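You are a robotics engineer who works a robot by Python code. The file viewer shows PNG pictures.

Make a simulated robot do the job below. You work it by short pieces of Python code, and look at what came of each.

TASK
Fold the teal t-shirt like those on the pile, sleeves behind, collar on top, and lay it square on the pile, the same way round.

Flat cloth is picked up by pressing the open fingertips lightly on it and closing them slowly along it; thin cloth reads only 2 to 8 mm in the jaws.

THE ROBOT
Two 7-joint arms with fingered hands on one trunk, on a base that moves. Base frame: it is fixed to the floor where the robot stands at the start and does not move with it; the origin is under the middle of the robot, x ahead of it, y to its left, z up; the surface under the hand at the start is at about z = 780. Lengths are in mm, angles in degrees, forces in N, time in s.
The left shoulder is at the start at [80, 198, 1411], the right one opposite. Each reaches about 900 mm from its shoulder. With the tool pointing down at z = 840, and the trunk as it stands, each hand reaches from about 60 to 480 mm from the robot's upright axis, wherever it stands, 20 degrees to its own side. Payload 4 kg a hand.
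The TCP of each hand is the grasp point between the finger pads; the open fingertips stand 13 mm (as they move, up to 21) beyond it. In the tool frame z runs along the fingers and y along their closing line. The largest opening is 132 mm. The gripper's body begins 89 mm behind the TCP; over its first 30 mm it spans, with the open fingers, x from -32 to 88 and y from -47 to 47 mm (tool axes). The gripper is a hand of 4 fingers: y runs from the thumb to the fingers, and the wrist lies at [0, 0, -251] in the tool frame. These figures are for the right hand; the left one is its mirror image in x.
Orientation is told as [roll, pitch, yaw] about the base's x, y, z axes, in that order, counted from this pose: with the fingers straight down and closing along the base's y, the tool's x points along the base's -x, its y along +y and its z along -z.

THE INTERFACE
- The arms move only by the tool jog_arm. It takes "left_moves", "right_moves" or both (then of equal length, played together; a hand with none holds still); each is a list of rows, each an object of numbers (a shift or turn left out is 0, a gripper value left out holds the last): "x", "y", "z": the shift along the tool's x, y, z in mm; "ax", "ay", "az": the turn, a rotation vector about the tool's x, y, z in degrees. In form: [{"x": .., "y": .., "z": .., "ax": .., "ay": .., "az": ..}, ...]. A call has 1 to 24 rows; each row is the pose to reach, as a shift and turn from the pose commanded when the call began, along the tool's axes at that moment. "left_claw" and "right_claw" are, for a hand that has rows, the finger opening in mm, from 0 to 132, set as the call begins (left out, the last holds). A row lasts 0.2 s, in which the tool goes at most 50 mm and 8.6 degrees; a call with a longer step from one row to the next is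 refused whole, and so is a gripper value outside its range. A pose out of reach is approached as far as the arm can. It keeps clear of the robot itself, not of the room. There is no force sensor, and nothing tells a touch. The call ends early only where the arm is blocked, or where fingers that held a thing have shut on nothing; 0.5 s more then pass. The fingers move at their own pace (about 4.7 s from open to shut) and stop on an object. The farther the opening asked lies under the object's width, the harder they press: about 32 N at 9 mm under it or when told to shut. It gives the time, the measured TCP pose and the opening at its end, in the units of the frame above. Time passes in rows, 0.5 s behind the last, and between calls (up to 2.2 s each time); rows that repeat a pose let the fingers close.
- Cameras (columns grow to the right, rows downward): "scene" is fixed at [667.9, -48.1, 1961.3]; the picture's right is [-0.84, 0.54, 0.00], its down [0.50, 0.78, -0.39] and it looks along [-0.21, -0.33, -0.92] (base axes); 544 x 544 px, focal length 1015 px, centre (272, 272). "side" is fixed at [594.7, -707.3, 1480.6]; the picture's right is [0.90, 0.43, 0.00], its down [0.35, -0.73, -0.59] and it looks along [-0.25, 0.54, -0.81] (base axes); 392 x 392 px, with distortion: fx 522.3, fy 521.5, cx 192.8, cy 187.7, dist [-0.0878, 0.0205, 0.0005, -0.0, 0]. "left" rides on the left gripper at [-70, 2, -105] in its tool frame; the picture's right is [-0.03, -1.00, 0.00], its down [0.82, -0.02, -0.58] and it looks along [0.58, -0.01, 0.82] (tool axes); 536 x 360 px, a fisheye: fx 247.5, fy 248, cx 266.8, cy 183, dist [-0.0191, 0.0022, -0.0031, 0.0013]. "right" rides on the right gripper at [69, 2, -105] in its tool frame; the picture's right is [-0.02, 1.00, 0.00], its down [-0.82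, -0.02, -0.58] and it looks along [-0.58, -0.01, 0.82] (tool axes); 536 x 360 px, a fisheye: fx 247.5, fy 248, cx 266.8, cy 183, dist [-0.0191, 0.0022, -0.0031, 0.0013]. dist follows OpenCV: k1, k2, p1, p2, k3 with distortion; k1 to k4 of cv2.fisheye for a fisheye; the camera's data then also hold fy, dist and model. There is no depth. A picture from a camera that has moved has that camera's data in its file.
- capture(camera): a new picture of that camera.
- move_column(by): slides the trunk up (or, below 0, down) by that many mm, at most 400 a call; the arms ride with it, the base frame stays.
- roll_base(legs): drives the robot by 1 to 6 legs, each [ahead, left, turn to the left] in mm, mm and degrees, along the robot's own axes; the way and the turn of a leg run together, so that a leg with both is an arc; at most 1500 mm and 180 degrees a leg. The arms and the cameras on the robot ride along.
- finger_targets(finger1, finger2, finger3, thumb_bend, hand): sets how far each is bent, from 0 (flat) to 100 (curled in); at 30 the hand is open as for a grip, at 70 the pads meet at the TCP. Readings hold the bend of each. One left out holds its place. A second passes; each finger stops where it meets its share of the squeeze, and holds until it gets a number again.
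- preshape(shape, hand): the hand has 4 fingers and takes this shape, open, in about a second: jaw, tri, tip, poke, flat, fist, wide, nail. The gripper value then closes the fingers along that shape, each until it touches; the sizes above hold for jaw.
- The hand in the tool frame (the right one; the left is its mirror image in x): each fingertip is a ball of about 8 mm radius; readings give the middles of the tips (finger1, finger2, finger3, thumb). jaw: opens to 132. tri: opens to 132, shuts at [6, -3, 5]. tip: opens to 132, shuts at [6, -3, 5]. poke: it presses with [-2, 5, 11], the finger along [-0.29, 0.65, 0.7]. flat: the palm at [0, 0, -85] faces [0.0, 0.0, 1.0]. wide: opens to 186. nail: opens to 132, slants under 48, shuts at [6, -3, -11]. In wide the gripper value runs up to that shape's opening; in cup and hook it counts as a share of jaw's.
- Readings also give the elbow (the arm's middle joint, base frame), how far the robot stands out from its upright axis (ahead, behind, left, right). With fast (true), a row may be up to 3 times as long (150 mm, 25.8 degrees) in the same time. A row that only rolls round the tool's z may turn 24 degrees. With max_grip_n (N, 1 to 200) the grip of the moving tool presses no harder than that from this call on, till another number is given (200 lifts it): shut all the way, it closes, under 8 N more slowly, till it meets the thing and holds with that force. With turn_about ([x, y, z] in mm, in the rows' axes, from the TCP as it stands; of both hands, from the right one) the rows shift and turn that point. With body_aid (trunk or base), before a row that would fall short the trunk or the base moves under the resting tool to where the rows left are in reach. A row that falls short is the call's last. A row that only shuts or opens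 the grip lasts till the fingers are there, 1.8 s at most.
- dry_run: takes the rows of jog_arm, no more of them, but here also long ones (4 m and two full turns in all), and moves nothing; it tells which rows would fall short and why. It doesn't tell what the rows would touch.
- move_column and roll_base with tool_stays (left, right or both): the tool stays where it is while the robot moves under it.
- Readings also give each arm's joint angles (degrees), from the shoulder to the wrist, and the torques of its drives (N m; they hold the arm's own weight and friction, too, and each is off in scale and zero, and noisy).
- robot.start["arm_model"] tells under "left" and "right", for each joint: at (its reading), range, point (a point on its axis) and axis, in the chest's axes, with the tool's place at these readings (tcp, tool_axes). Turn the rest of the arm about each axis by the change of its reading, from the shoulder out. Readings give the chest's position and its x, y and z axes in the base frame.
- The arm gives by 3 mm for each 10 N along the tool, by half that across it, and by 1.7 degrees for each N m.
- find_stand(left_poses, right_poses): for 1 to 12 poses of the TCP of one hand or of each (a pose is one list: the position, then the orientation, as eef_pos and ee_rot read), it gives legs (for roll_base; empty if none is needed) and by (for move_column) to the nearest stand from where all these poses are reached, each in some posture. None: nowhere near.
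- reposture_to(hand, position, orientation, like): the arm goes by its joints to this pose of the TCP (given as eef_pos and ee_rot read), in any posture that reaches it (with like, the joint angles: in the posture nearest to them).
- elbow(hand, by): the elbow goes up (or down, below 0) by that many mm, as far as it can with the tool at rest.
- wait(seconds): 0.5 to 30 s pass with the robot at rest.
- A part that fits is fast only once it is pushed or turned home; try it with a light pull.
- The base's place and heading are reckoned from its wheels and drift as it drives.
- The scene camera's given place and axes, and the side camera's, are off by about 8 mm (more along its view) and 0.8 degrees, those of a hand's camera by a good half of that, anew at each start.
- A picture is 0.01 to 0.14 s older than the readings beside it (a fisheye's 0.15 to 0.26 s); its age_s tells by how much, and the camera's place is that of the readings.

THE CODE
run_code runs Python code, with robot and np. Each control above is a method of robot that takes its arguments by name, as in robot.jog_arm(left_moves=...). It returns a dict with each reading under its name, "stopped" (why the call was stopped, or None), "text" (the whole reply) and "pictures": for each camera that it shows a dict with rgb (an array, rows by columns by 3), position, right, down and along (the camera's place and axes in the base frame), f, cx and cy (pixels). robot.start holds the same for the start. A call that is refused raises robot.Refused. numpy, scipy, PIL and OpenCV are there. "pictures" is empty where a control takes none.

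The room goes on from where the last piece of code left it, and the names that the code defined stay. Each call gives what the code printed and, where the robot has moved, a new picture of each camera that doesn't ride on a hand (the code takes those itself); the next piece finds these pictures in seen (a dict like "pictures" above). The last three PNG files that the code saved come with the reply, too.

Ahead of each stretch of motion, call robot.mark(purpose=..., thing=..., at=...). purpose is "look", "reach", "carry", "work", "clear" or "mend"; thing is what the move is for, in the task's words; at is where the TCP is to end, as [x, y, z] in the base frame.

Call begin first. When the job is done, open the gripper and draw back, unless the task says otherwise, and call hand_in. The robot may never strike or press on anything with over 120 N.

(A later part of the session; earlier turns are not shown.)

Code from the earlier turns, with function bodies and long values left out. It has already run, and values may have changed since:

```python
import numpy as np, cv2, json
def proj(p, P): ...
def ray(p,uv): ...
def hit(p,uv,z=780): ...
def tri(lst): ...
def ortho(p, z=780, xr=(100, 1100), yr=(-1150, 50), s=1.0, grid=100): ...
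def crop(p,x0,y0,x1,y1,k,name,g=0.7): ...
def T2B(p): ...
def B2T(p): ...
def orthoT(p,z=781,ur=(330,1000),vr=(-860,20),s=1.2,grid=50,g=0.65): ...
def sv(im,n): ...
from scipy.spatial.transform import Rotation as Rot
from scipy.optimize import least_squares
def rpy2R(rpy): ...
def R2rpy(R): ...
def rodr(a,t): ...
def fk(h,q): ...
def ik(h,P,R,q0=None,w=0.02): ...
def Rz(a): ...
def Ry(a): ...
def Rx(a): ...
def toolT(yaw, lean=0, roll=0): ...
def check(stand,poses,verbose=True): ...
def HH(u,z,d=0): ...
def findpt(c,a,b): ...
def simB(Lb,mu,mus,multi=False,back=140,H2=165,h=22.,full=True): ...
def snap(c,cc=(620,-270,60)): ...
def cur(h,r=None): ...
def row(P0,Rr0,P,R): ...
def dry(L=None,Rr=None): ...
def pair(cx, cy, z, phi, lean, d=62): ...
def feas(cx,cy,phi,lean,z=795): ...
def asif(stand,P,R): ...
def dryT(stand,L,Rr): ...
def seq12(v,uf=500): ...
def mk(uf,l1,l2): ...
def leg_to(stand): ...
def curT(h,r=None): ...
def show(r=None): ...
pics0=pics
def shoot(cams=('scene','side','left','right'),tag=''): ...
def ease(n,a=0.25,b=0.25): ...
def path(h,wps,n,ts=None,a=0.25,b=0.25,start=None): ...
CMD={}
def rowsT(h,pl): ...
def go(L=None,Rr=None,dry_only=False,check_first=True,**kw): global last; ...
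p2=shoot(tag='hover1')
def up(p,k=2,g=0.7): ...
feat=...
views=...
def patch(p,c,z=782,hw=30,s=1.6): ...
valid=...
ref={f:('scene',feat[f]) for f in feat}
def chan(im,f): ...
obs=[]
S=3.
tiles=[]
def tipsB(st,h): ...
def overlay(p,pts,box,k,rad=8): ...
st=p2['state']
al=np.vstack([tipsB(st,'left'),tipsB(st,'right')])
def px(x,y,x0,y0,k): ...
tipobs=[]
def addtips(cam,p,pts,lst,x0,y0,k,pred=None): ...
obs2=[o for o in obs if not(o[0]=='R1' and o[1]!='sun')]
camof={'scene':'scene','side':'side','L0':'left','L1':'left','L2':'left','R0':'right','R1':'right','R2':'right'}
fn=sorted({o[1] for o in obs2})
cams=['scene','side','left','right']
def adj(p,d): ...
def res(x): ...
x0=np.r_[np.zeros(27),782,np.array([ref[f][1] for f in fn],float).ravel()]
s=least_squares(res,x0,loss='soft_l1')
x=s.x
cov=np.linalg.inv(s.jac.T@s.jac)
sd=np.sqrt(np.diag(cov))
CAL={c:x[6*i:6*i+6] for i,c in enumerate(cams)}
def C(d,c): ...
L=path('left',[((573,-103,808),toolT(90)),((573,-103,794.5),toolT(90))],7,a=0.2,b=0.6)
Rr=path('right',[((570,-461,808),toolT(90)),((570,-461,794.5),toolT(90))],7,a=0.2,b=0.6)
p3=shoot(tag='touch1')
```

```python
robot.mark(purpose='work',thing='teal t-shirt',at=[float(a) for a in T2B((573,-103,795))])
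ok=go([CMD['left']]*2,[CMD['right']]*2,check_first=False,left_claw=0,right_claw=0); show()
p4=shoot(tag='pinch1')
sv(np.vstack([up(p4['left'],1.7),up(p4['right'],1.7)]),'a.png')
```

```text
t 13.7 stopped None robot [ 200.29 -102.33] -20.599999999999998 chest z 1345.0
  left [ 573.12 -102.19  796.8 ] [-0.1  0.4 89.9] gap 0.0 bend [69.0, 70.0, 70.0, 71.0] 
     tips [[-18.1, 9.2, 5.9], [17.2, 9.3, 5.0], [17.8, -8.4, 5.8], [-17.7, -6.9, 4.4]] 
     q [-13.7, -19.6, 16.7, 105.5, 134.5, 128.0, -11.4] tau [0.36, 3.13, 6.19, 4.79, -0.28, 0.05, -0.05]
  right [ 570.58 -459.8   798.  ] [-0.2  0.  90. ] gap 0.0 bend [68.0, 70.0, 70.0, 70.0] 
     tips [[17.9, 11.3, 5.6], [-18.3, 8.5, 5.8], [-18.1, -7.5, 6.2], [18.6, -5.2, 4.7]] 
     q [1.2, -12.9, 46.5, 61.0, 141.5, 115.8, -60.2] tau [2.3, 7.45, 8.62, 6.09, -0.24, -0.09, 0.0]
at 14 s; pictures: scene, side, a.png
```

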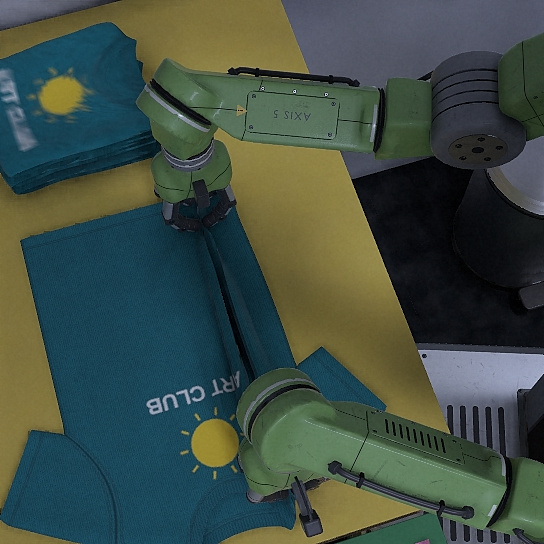

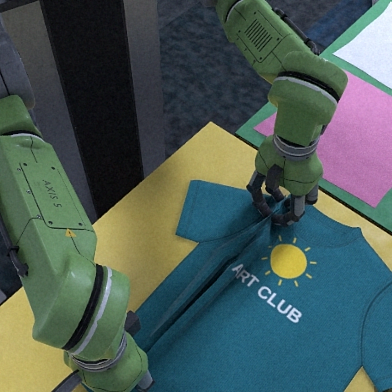

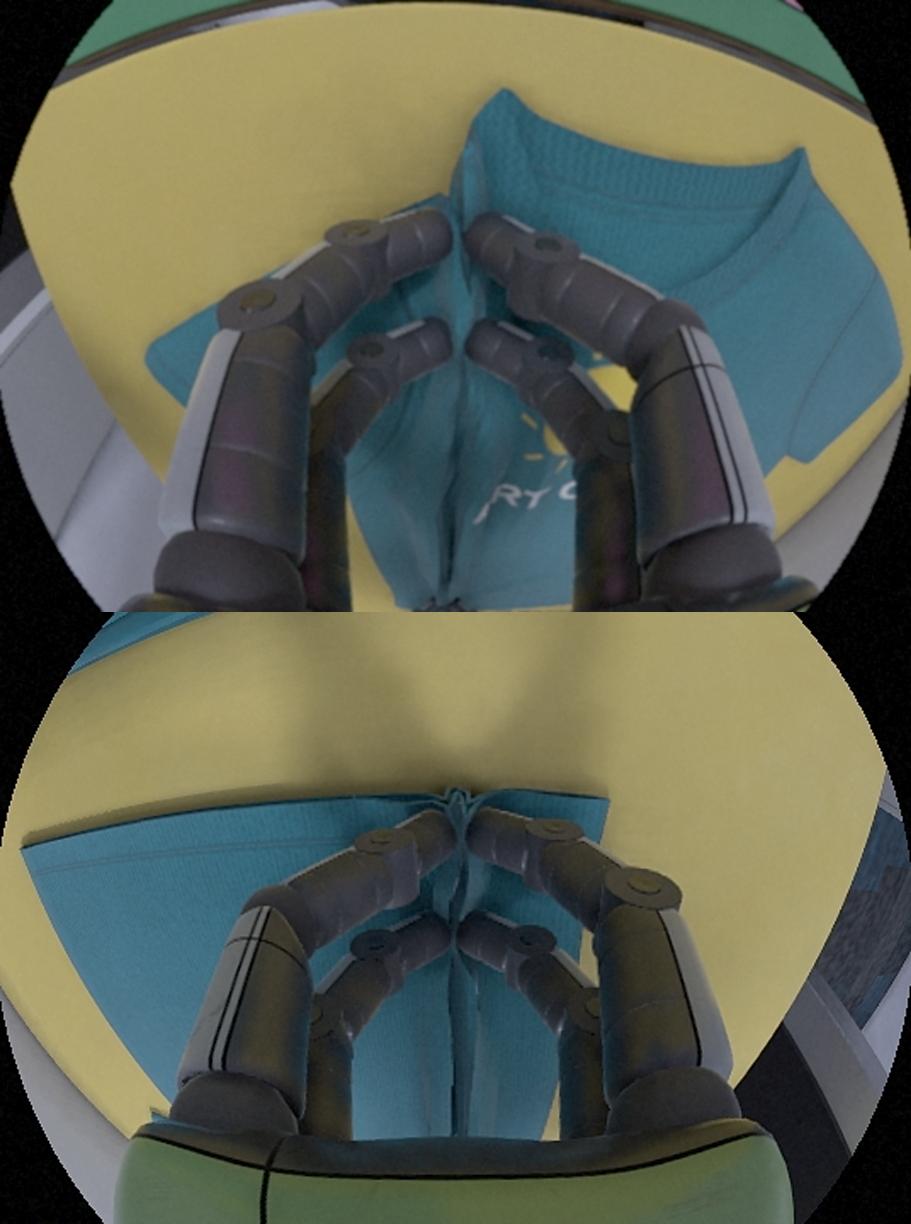

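```python
crop(p4['right'],215,80,325,250,7,'a.png',0.6)
crop(p4['scene'],140,170,330,460,4,'b.png',0.5)
crop(p4['side'],120,160,330,380,5,'c.png',0.6)
```

```text
at 14 s; pictures: a.png, b.png, c.png
```

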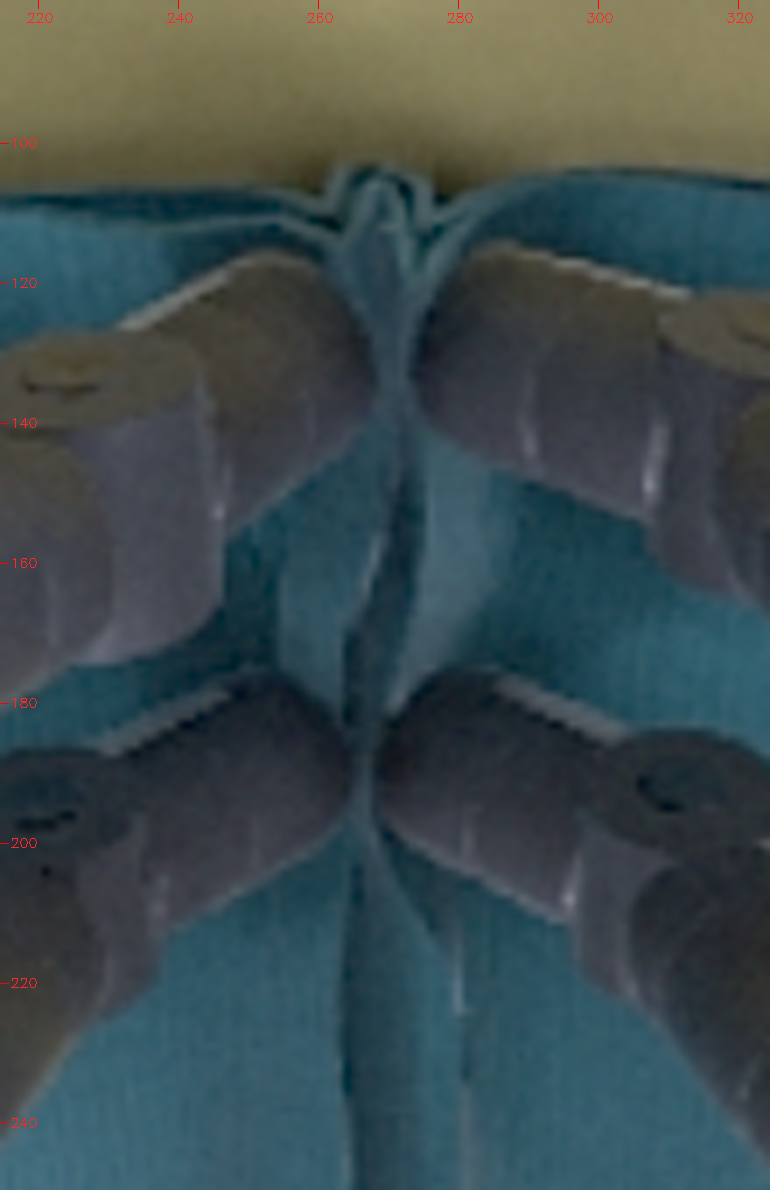

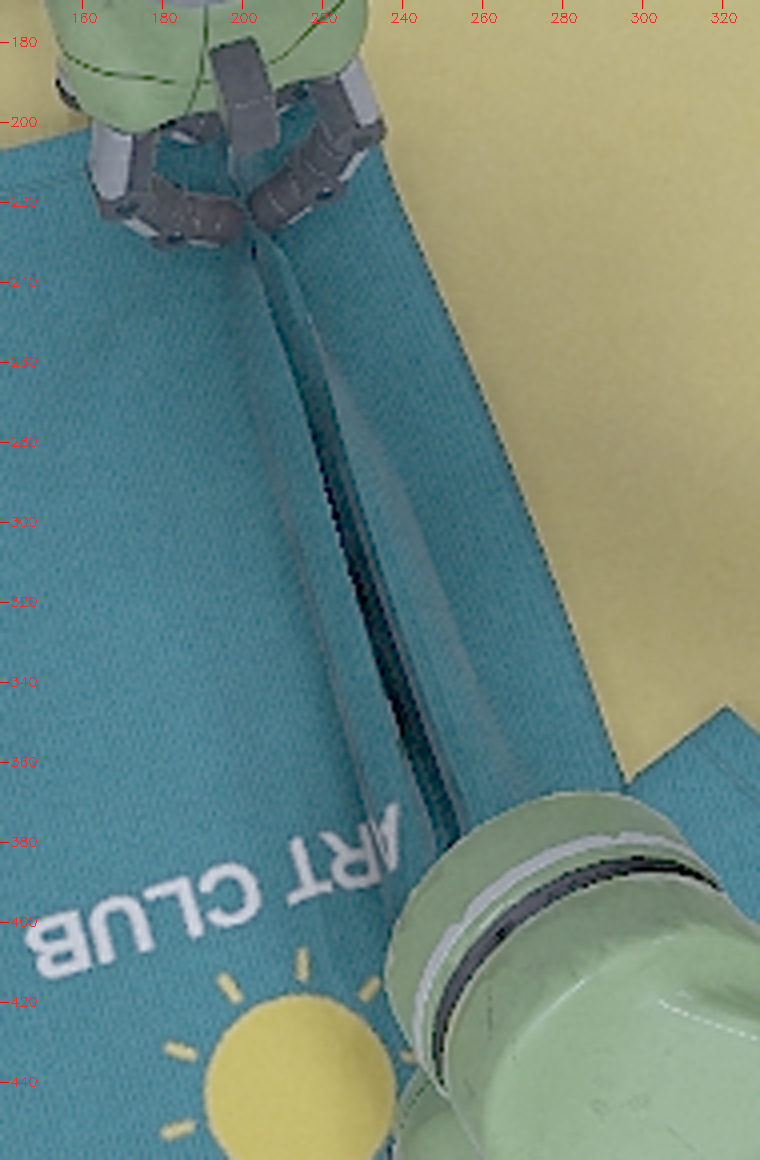

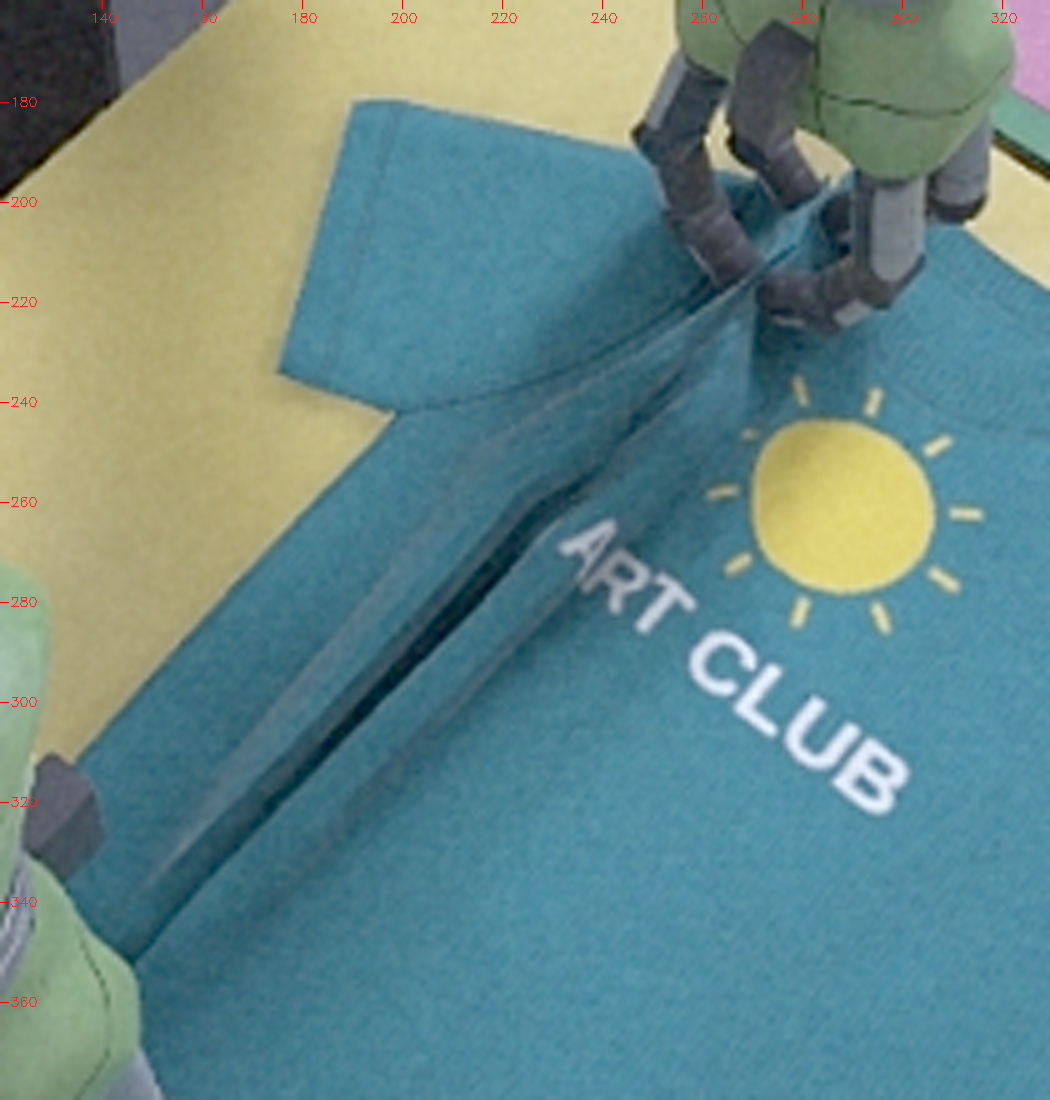

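```python
robot.mark(purpose='work',thing='teal t-shirt',at=[float(a) for a in T2B((690,-101,950))])
L=path('left',[((577,-102.5,815),toolT(90)),((610,-101.5,865),toolT(90))],6,a=0.5,b=0.3)
Rr=path('right',[((574,-461.5,815),toolT(90)),((607,-462.5,865),toolT(90))],6,a=0.5,b=0.3)
ok=go(L,Rr); show()
p5=shoot(tag='lift1a')
sv(np.vstack([up(p5['left'],1.7),up(p5['right'],1.7)]),'a.png')
crop(p5['side'],60,120,392,392,3,'b.png',0.6)
```

```text
t 15.4 stopped None robot [ 200.29 -102.33] -20.599999999999998 chest z 1345.0
  left [ 609.96 -100.32  865.8 ] [-0.   0.2 89.9] gap 0.0 bend [69.0, 70.0, 70.0, 71.0] 
     tips [[-18.1, 9.2, 5.9], [17.2, 9.3, 5.0], [17.8, -8.4, 5.8], [-17.7, -6.9, 4.4]] 
     q [-9.7, -19.5, 30.8, 102.2, 118.9, 149.4, -31.1] tau [0.31, 5.74, 9.23, 6.51, -0.2, -0.13, -0.01]
  right [ 606.74 -461.21  866.6 ] [ 0.  0. 90.] gap 0.0 bend [68.0, 70.0, 70.0, 70.0] 
     tips [[17.9, 11.3, 5.5], [-18.3, 8.5, 5.8], [-18.1, -7.5, 6.2], [18.6, -5.2, 4.7]] 
     q [-0.5, -8.4, 54.0, 57.1, 133.9, 128.6, -66.2] tau [3.13, 10.28, 11.72, 7.88, -0.2, -0.26, -0.03]
at 16 s; pictures: scene, side, a.png, b.png
```

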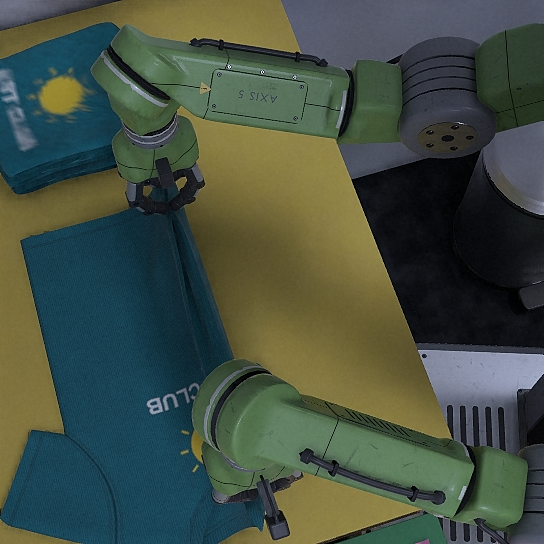

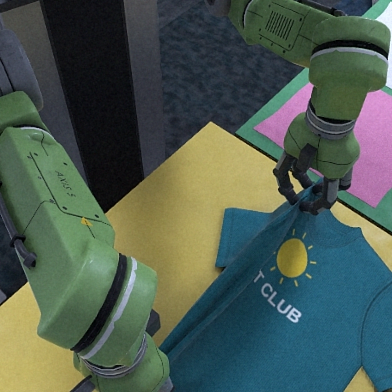

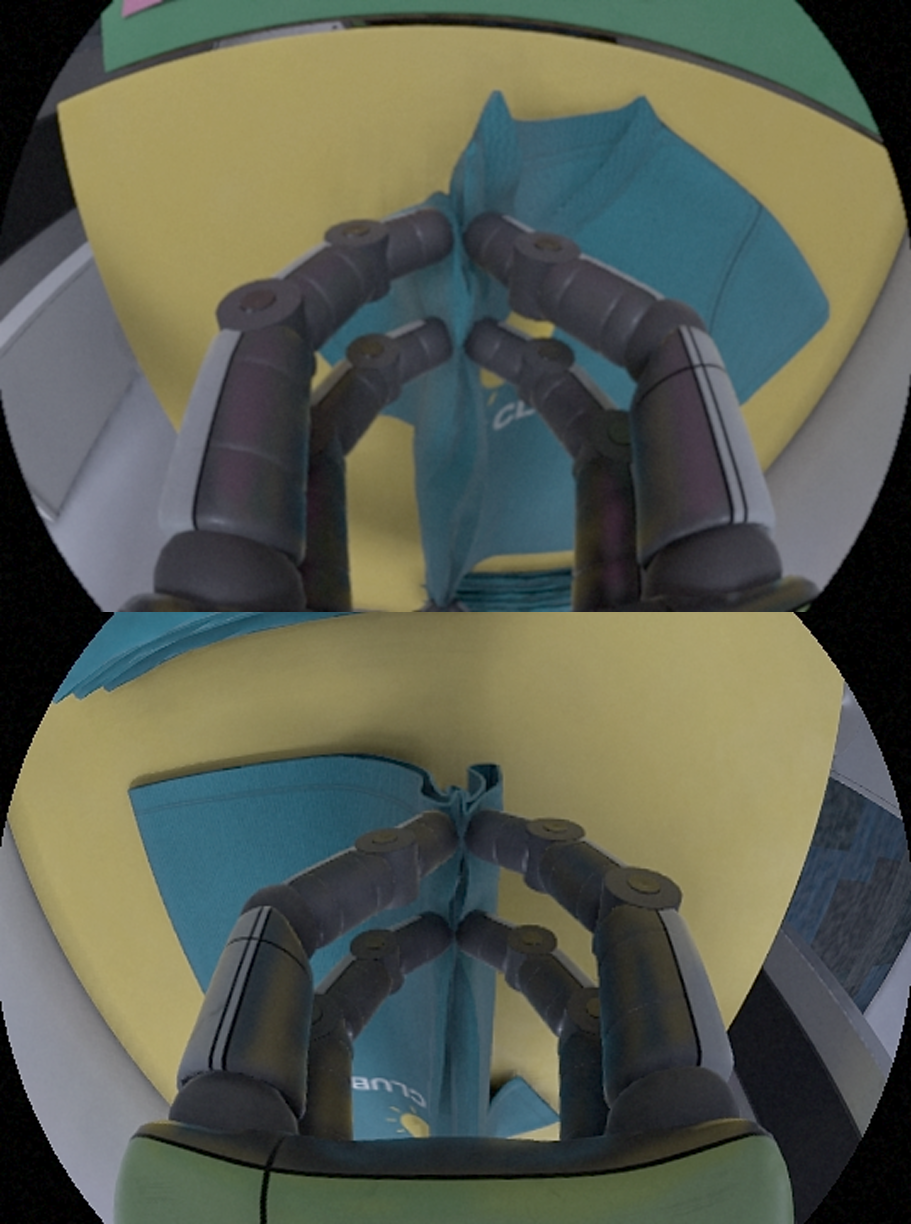

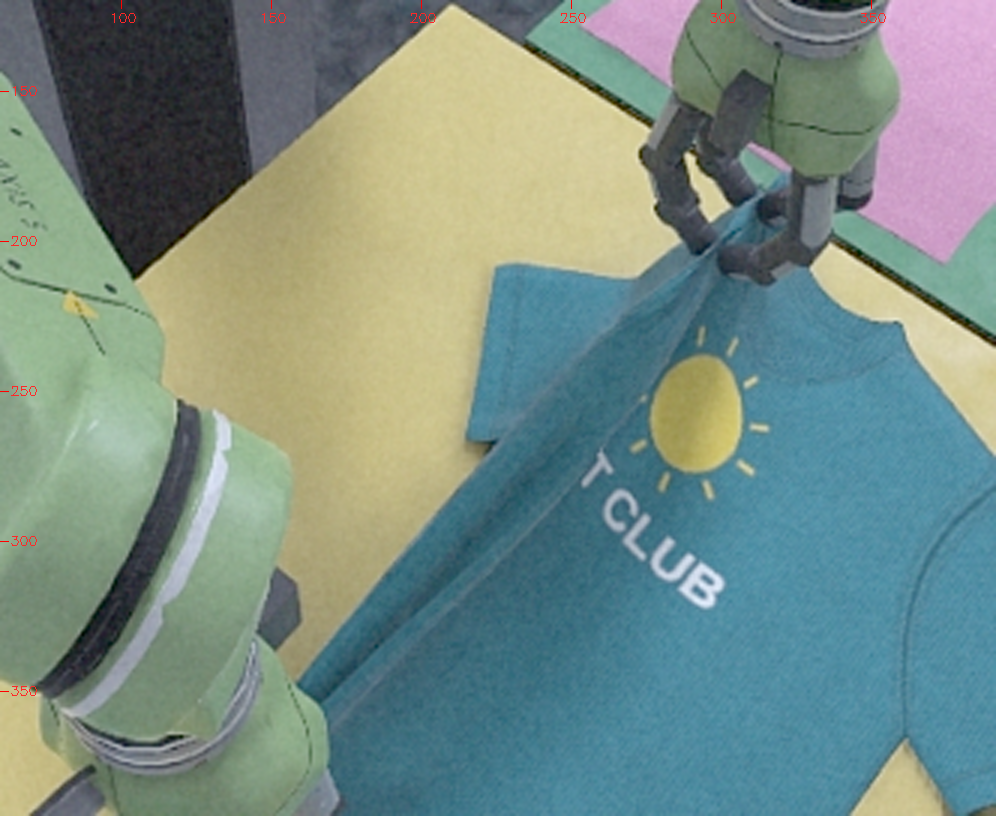

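```python
L=path('left',[((688,-101,952),toolT(90,-3))],7,a=0.3,b=0.5)
Rr=path('right',[((685,-463,952),toolT(90,-3))],7,a=0.3,b=0.5)
ok=go(L,Rr); show()
p6=shoot(tag='top1')
sv(np.vstack([up(p6['left'],1.7),up(p6['right'],1.7)]),'a.png')
crop(p6['side'],60,120,392,392,3,'b.png',0.6)
crop(p6['scene'],0,100,330,544,2.5,'c.png',0.55)
```

```text
t 17.3 stopped None robot [ 200.29 -102.33] -20.599999999999998 chest z 1345.0
  left [687.64 -99.55 952.  ] [-2.8 -0.3 90. ] gap 0.0 bend [69.0, 70.0, 70.0, 70.0] 
     tips [[-18.1, 9.2, 5.9], [17.2, 9.3, 5.0], [17.8, -8.4, 5.8], [-17.7, -6.9, 4.4]] 
     q [-4.7, -17.6, 57.1, 81.3, 102.9, 165.1, -50.9] tau [0.62, 8.28, 12.18, 6.7, -0.25, -0.3, -0.03]
  right [ 684.68 -461.41  953.5 ] [-3.1  0.2 90. ] gap 0.0 bend [68.0, 70.0, 70.0, 70.0] 
     tips [[17.9, 11.3, 5.5], [-18.3, 8.5, 5.8], [-18.1, -7.5, 6.2], [18.6, -5.2, 4.7]] 
     q [-3.2, 7.2, 56.1, 46.7, 129.5, 136.2, -68.4] tau [2.68, 13.66, 12.84, 8.33, -0.36, -0.3, 0.0]
at 18 s; pictures: scene, side, a.png, b.png, c.png
```

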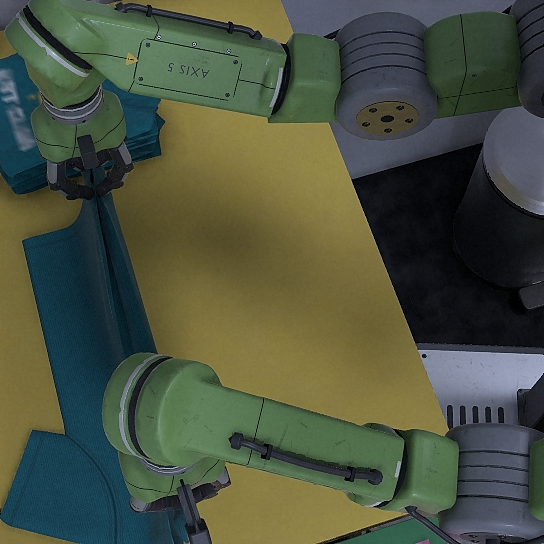

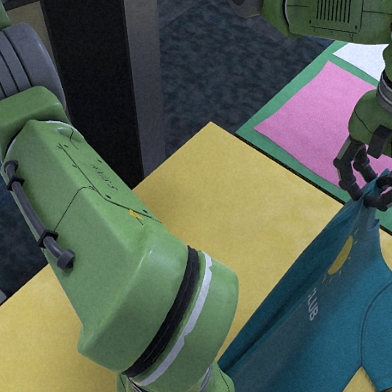

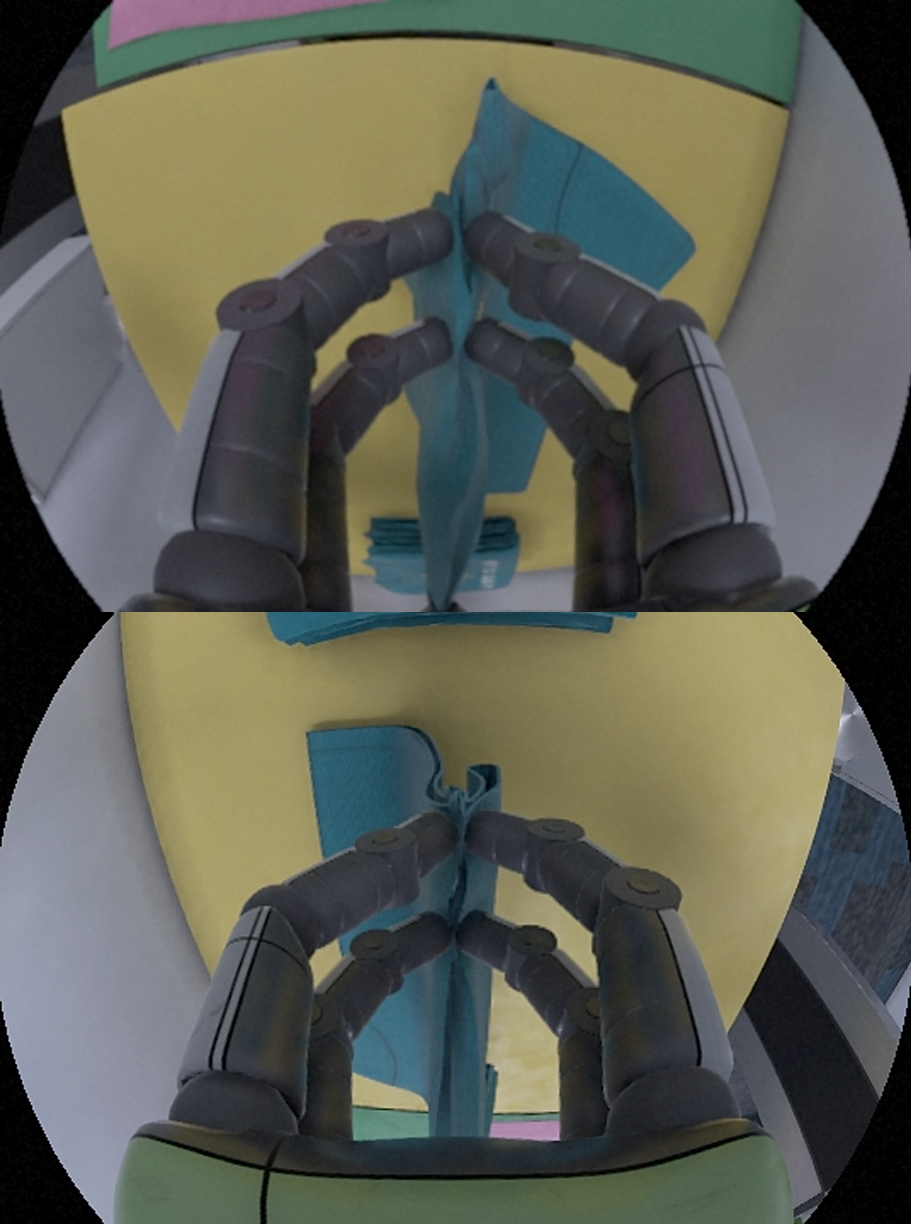

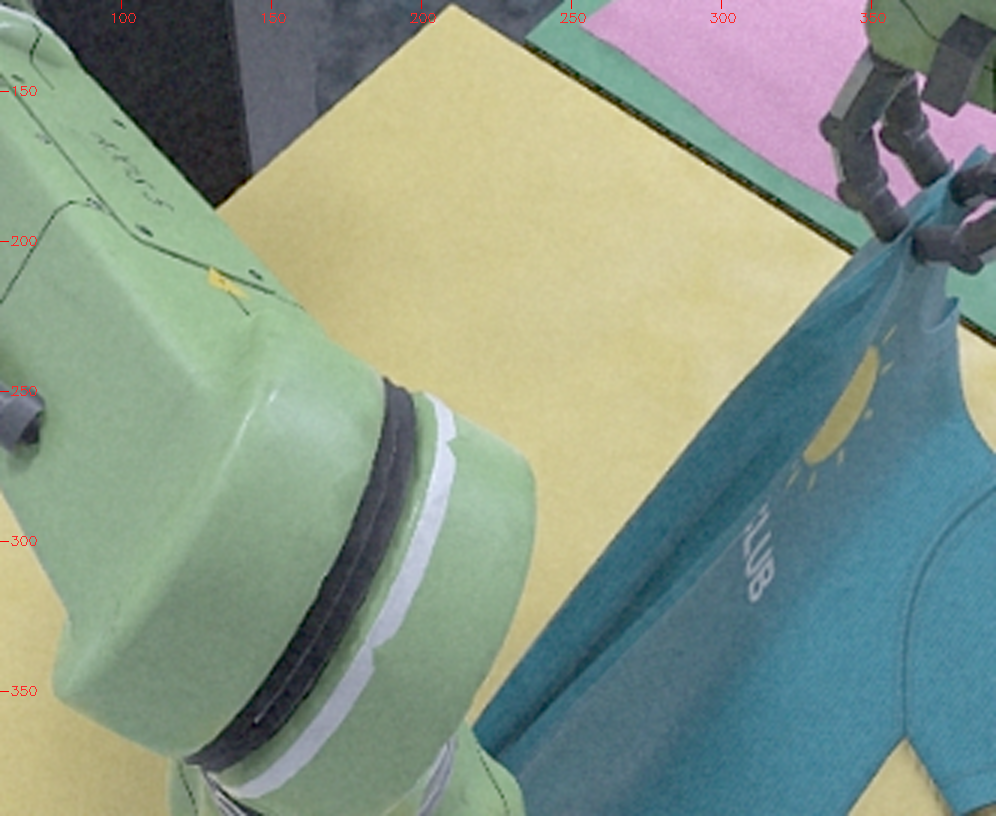

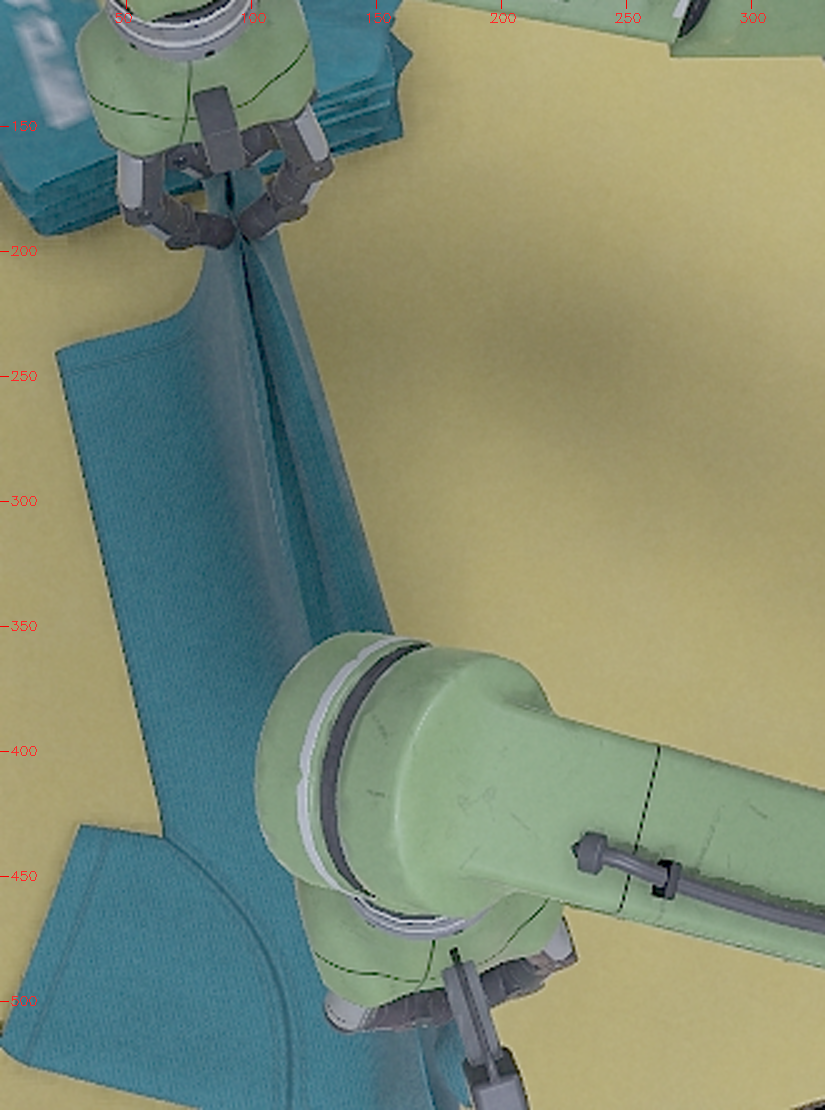

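```python
def hitv(p,uv,v):
    o=B2T(p['position']); w=B2T(ray(p,uv)); return o+w*(v-o[1])/w[1]
def hitT(p,uv,z=784): return B2T(hit(p,uv,z))
print('sleeve tip',hitv(C(p6,'right'),(288,266),-153),'flap corner',hitv(C(p6,'right'),(286,90),-491))
L=path('left',[((592,-101,848),toolT(90,-12)),((492,-101,806),toolT(90,-20))],16,a=0.2,b=0.3)
Rr=path('right',[((590,-463,848),toolT(90,-12)),((492,-463,806),toolT(90,-20))],16,a=0.2,b=0.3)
robot.mark(purpose='work',thing='teal t-shirt',at=[float(a) for a in T2B((492,-101,806))])
go(L+[((474,-101,818),toolT(90,-15))],Rr+[((474,-463,818),toolT(90,-15))],dry_only=True)
```

```text
sleeve tip [ 660.73 -153.    792.99] flap corner [ 673.22 -491.    905.58]
DRY: every row is in reach
left fingertips at the last pose, as now bent (base frame): [[429.0, -198.0, 810.0], [421.0, -233.0, 811.0], [438.0, -237.0, 816.0], [445.0, -202.0, 815.0]]
right fingertips at the last pose, as now bent (base frame): [[327.0, -582.0, 810.0], [339.0, -548.0, 811.0], [354.0, -552.0, 815.0], [342.0, -586.0, 815.0]]
at 18 s; pictures: scene, side
```

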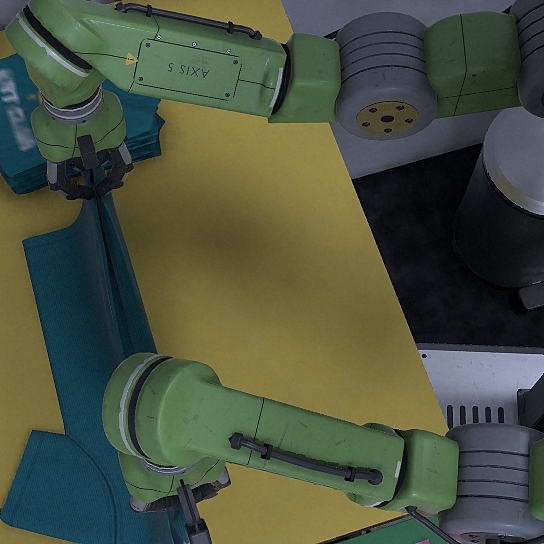

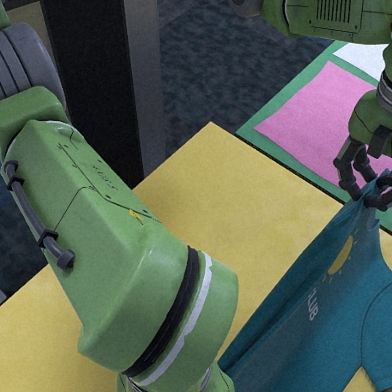

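```python
ok=go(L,Rr); show()
p7=shoot(tag='lay1')
sv(np.vstack([up(p7['left'],1.7),up(p7['right'],1.7)]),'a.png')
crop(p7['side'],20,120,392,392,3,'b.png',0.6)
crop(p7['right'],150,40,370,260,5,'c.png',0.55)
```

```text
t 22.3 stopped None robot [ 200.29 -102.33] -20.599999999999998 chest z 1341.6
  left [491.34 -99.18 806.  ] [-20.2   0.   90. ] gap 0.0 bend [69.0, 70.0, 69.0, 70.0] 
     tips [[-18.1, 9.2, 5.9], [19.1, 7.7, 5.3], [17.6, -9.2, 6.2], [-17.7, -6.9, 4.4]] 
     q [-47.9, -42.2, 20.7, 117.1, 127.3, 106.8, 33.9] tau [0.61, -1.2, 5.85, 6.42, -0.48, 0.01, -0.07]
  right [ 492.02 -461.94  807.2 ] [-20.1   0.2  90. ] gap 0.0 bend [68.0, 70.0, 69.0, 70.0] 
     tips [[17.9, 11.3, 5.5], [-17.7, 6.3, 5.6], [-18.1, -7.5, 6.2], [17.6, -5.0, 6.1]] 
     q [15.6, -40.7, 45.8, 90.3, 163.3, 94.6, -65.2] tau [3.15, 3.75, 8.86, 7.67, -0.08, -0.44, -0.08]
at 22 s; pictures: scene, side, a.png, b.png, c.png
```

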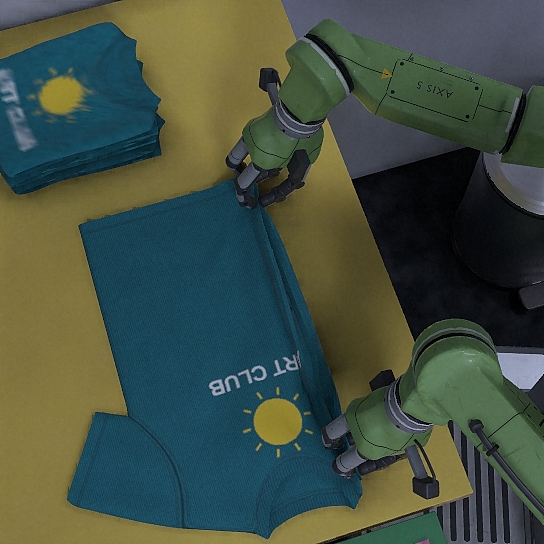

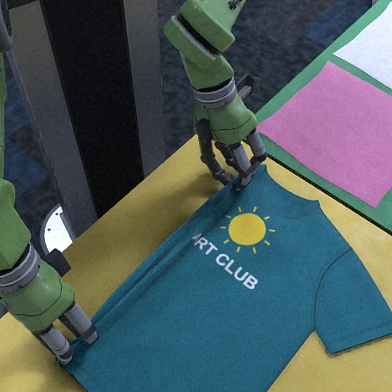

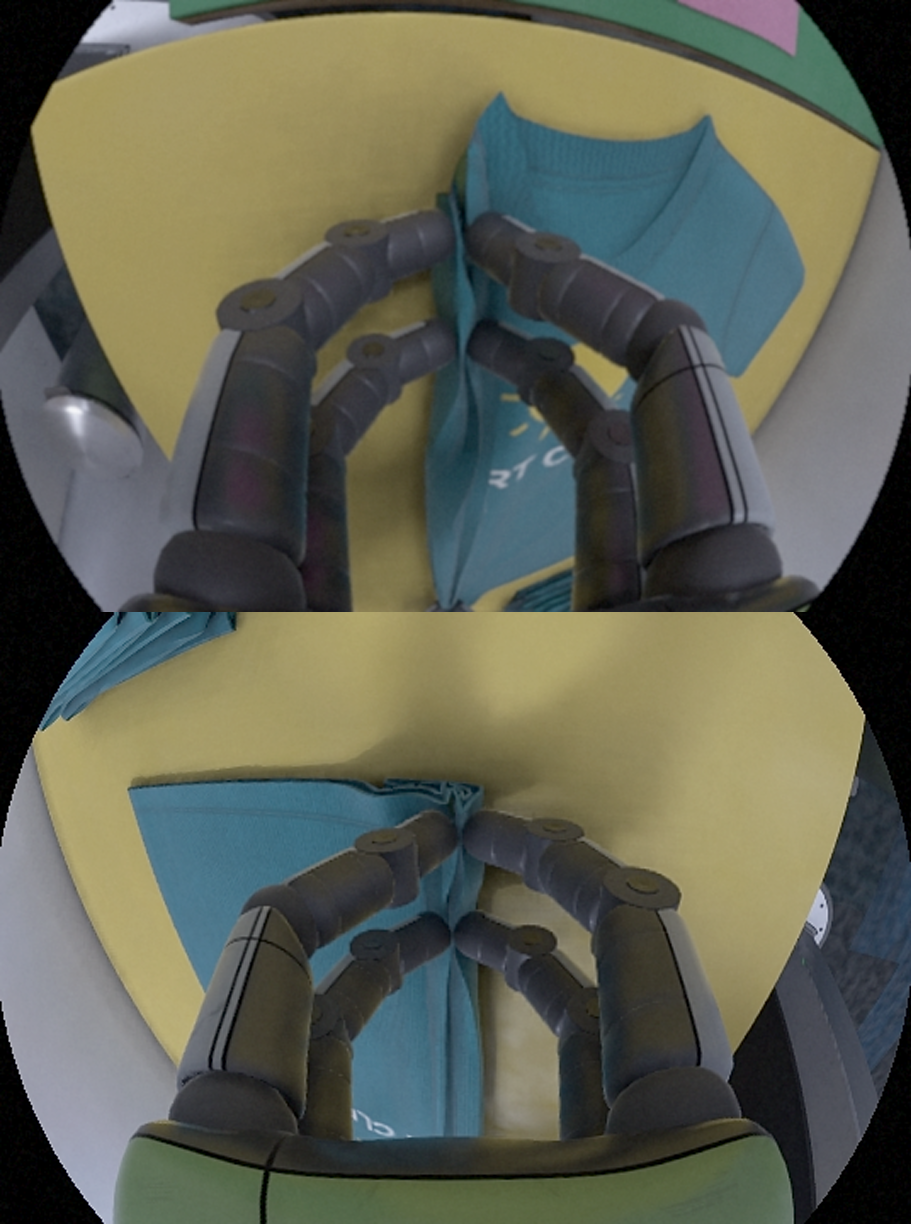

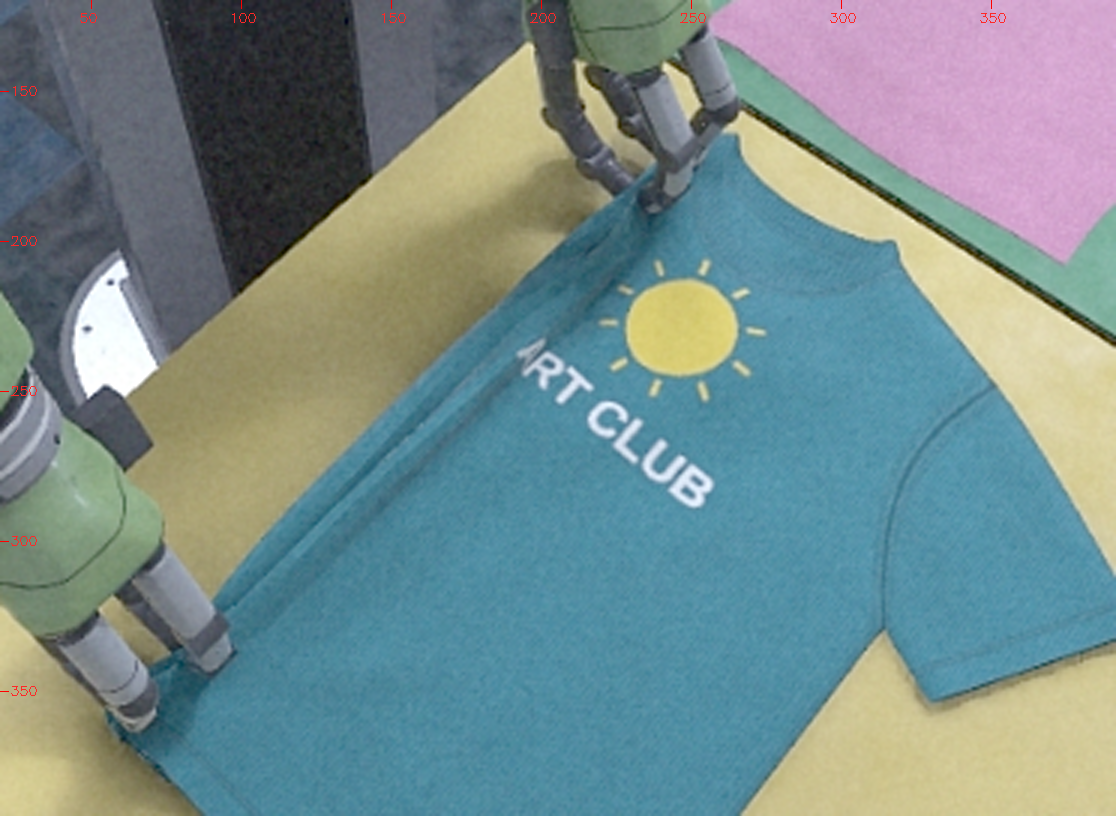

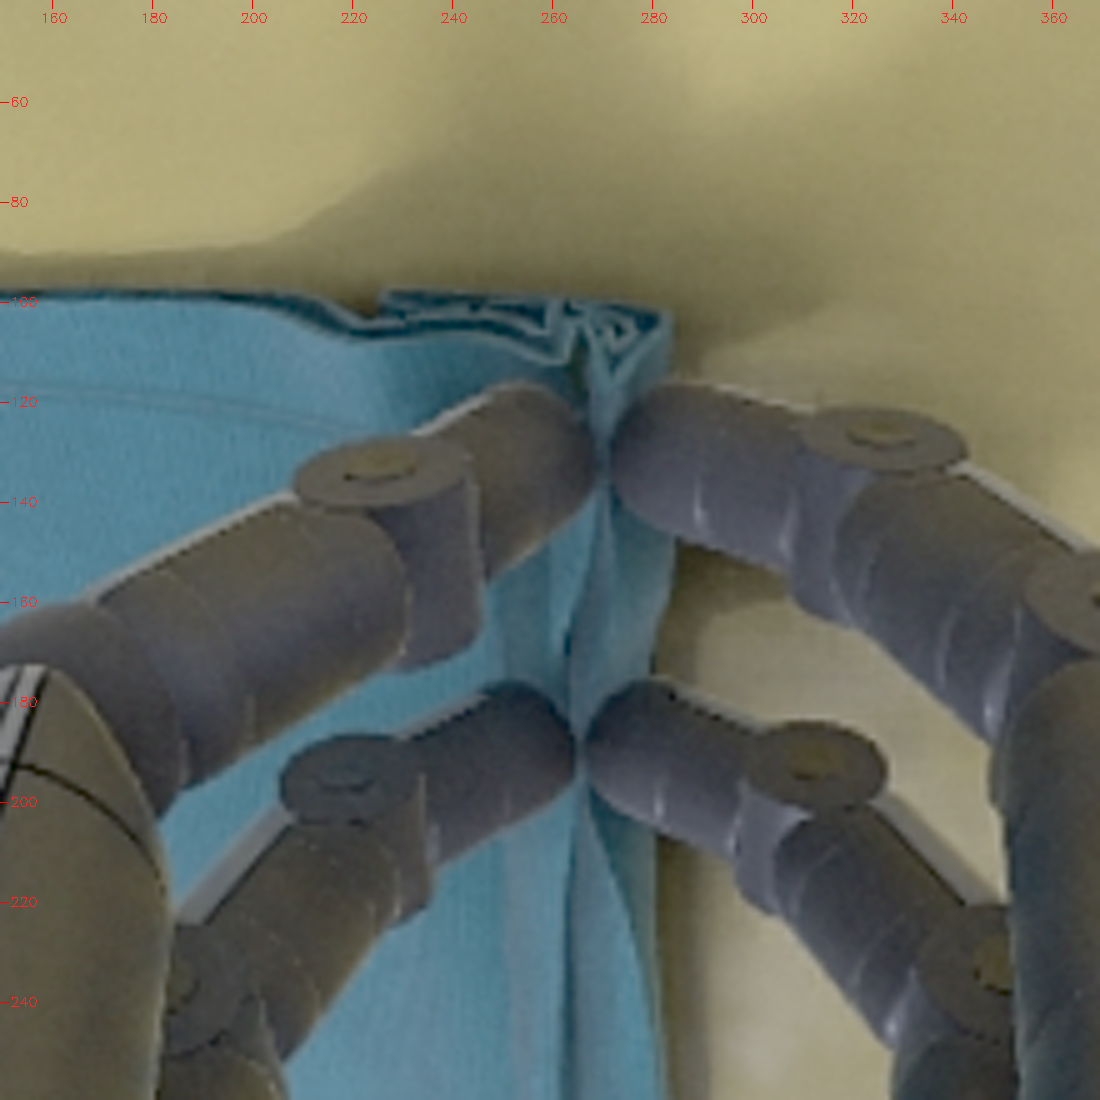

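```python
show()
robot.mark(purpose='clear',thing='teal t-shirt',at=[float(a) for a in T2B((490,-101,850))])
L=path('left',[((478,-101,812),toolT(90,-16)),((474,-101,822),toolT(90,-12)),((490,-101,852),toolT(90,-5))],10,ts=[0.4,0.7,1],a=0.2,b=0.2)
Rr=path('right',[((478,-463,812),toolT(90,-16)),((474,-463,822),toolT(90,-12)),((490,-463,852),toolT(90,-5))],10,ts=[0.4,0.7,1],a=0.2,b=0.2)
ok=go(L,Rr,left_claw=40,right_claw=40); show()
p8=shoot(tag='rel1')
sv(np.vstack([up(p8['left'],1.7),up(p8['right'],1.7)]),'a.png')
crop(p8['side'],20,120,392,392,3,'b.png',0.6)
sv(orthoT(C(p8,'scene'),z=786,ur=(400,860),vr=(-560,0),s=2),'c.png')
```

```text
t 22.3 stopped None robot [ 200.29 -102.33] -20.599999999999998 chest z 1341.6
  left [491.34 -99.18 806.  ] [-20.2   0.   90. ] gap 0.0 bend [69.0, 70.0, 69.0, 70.0] 
     tips [[-18.1, 9.2, 5.9], [19.1, 7.7, 5.3], [17.6, -9.2, 6.2], [-17.7, -6.9, 4.4]] 
     q [-47.9, -42.2, 20.7, 117.1, 127.3, 106.8, 33.9] tau [0.61, -1.2, 5.85, 6.42, -0.48, 0.01, -0.07]
  right [ 492.02 -461.94  807.2 ] [-20.1   0.2  90. ] gap 0.0 bend [68.0, 70.0, 69.0, 70.0] 
     tips [[17.9, 11.3, 5.5], [-17.7, 6.3, 5.6], [-18.1, -7.5, 6.2], [17.6, -5.0, 6.1]] 
     q [15.6, -40.7, 45.8, 90.3, 163.3, 94.6, -65.2] tau [3.15, 3.75, 8.86, 7.67, -0.08, -0.44, -0.08]
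t 24.8 stopped None robot [ 200.29 -102.33] -20.599999999999998 chest z 1341.6
  left [489.16 -99.55 852.5 ] [-4.9  0.2 89.8] gap 41.6 bend [58.0, 58.0, 58.0, 58.0] 
     tips [[-19.6, 27.5, 5.4], [17.7, 29.3, 5.3], [18.1, -28.0, 4.7], [-18.4, -27.6, 5.2]] 
     q [-30.6, -42.9, 33.9, 116.3, 128.6, 130.9, 2.4] tau [0.01, 0.22, 7.45, 6.54, -0.17, 0.0, -0.01]
  right [ 490.2 -461.7  852.7] [-5.1  0.  89.9] gap 40.7 bend [58.0, 58.0, 58.0, 58.0] 
     tips [[18.3, 27.8, 5.1], [-18.2, 28.5, 5.1], [-18.1, -28.3, 4.6], [18.2, -27.6, 4.5]] 
     q [8.6, -36.9, 59.1, 81.7, 139.6, 123.4, -71.5] tau [2.55, 5.34, 9.83, 7.77, 0.16, -0.04, -0.07]
at 25 s; pictures: scene, side, a.png, b.png, c.png
```

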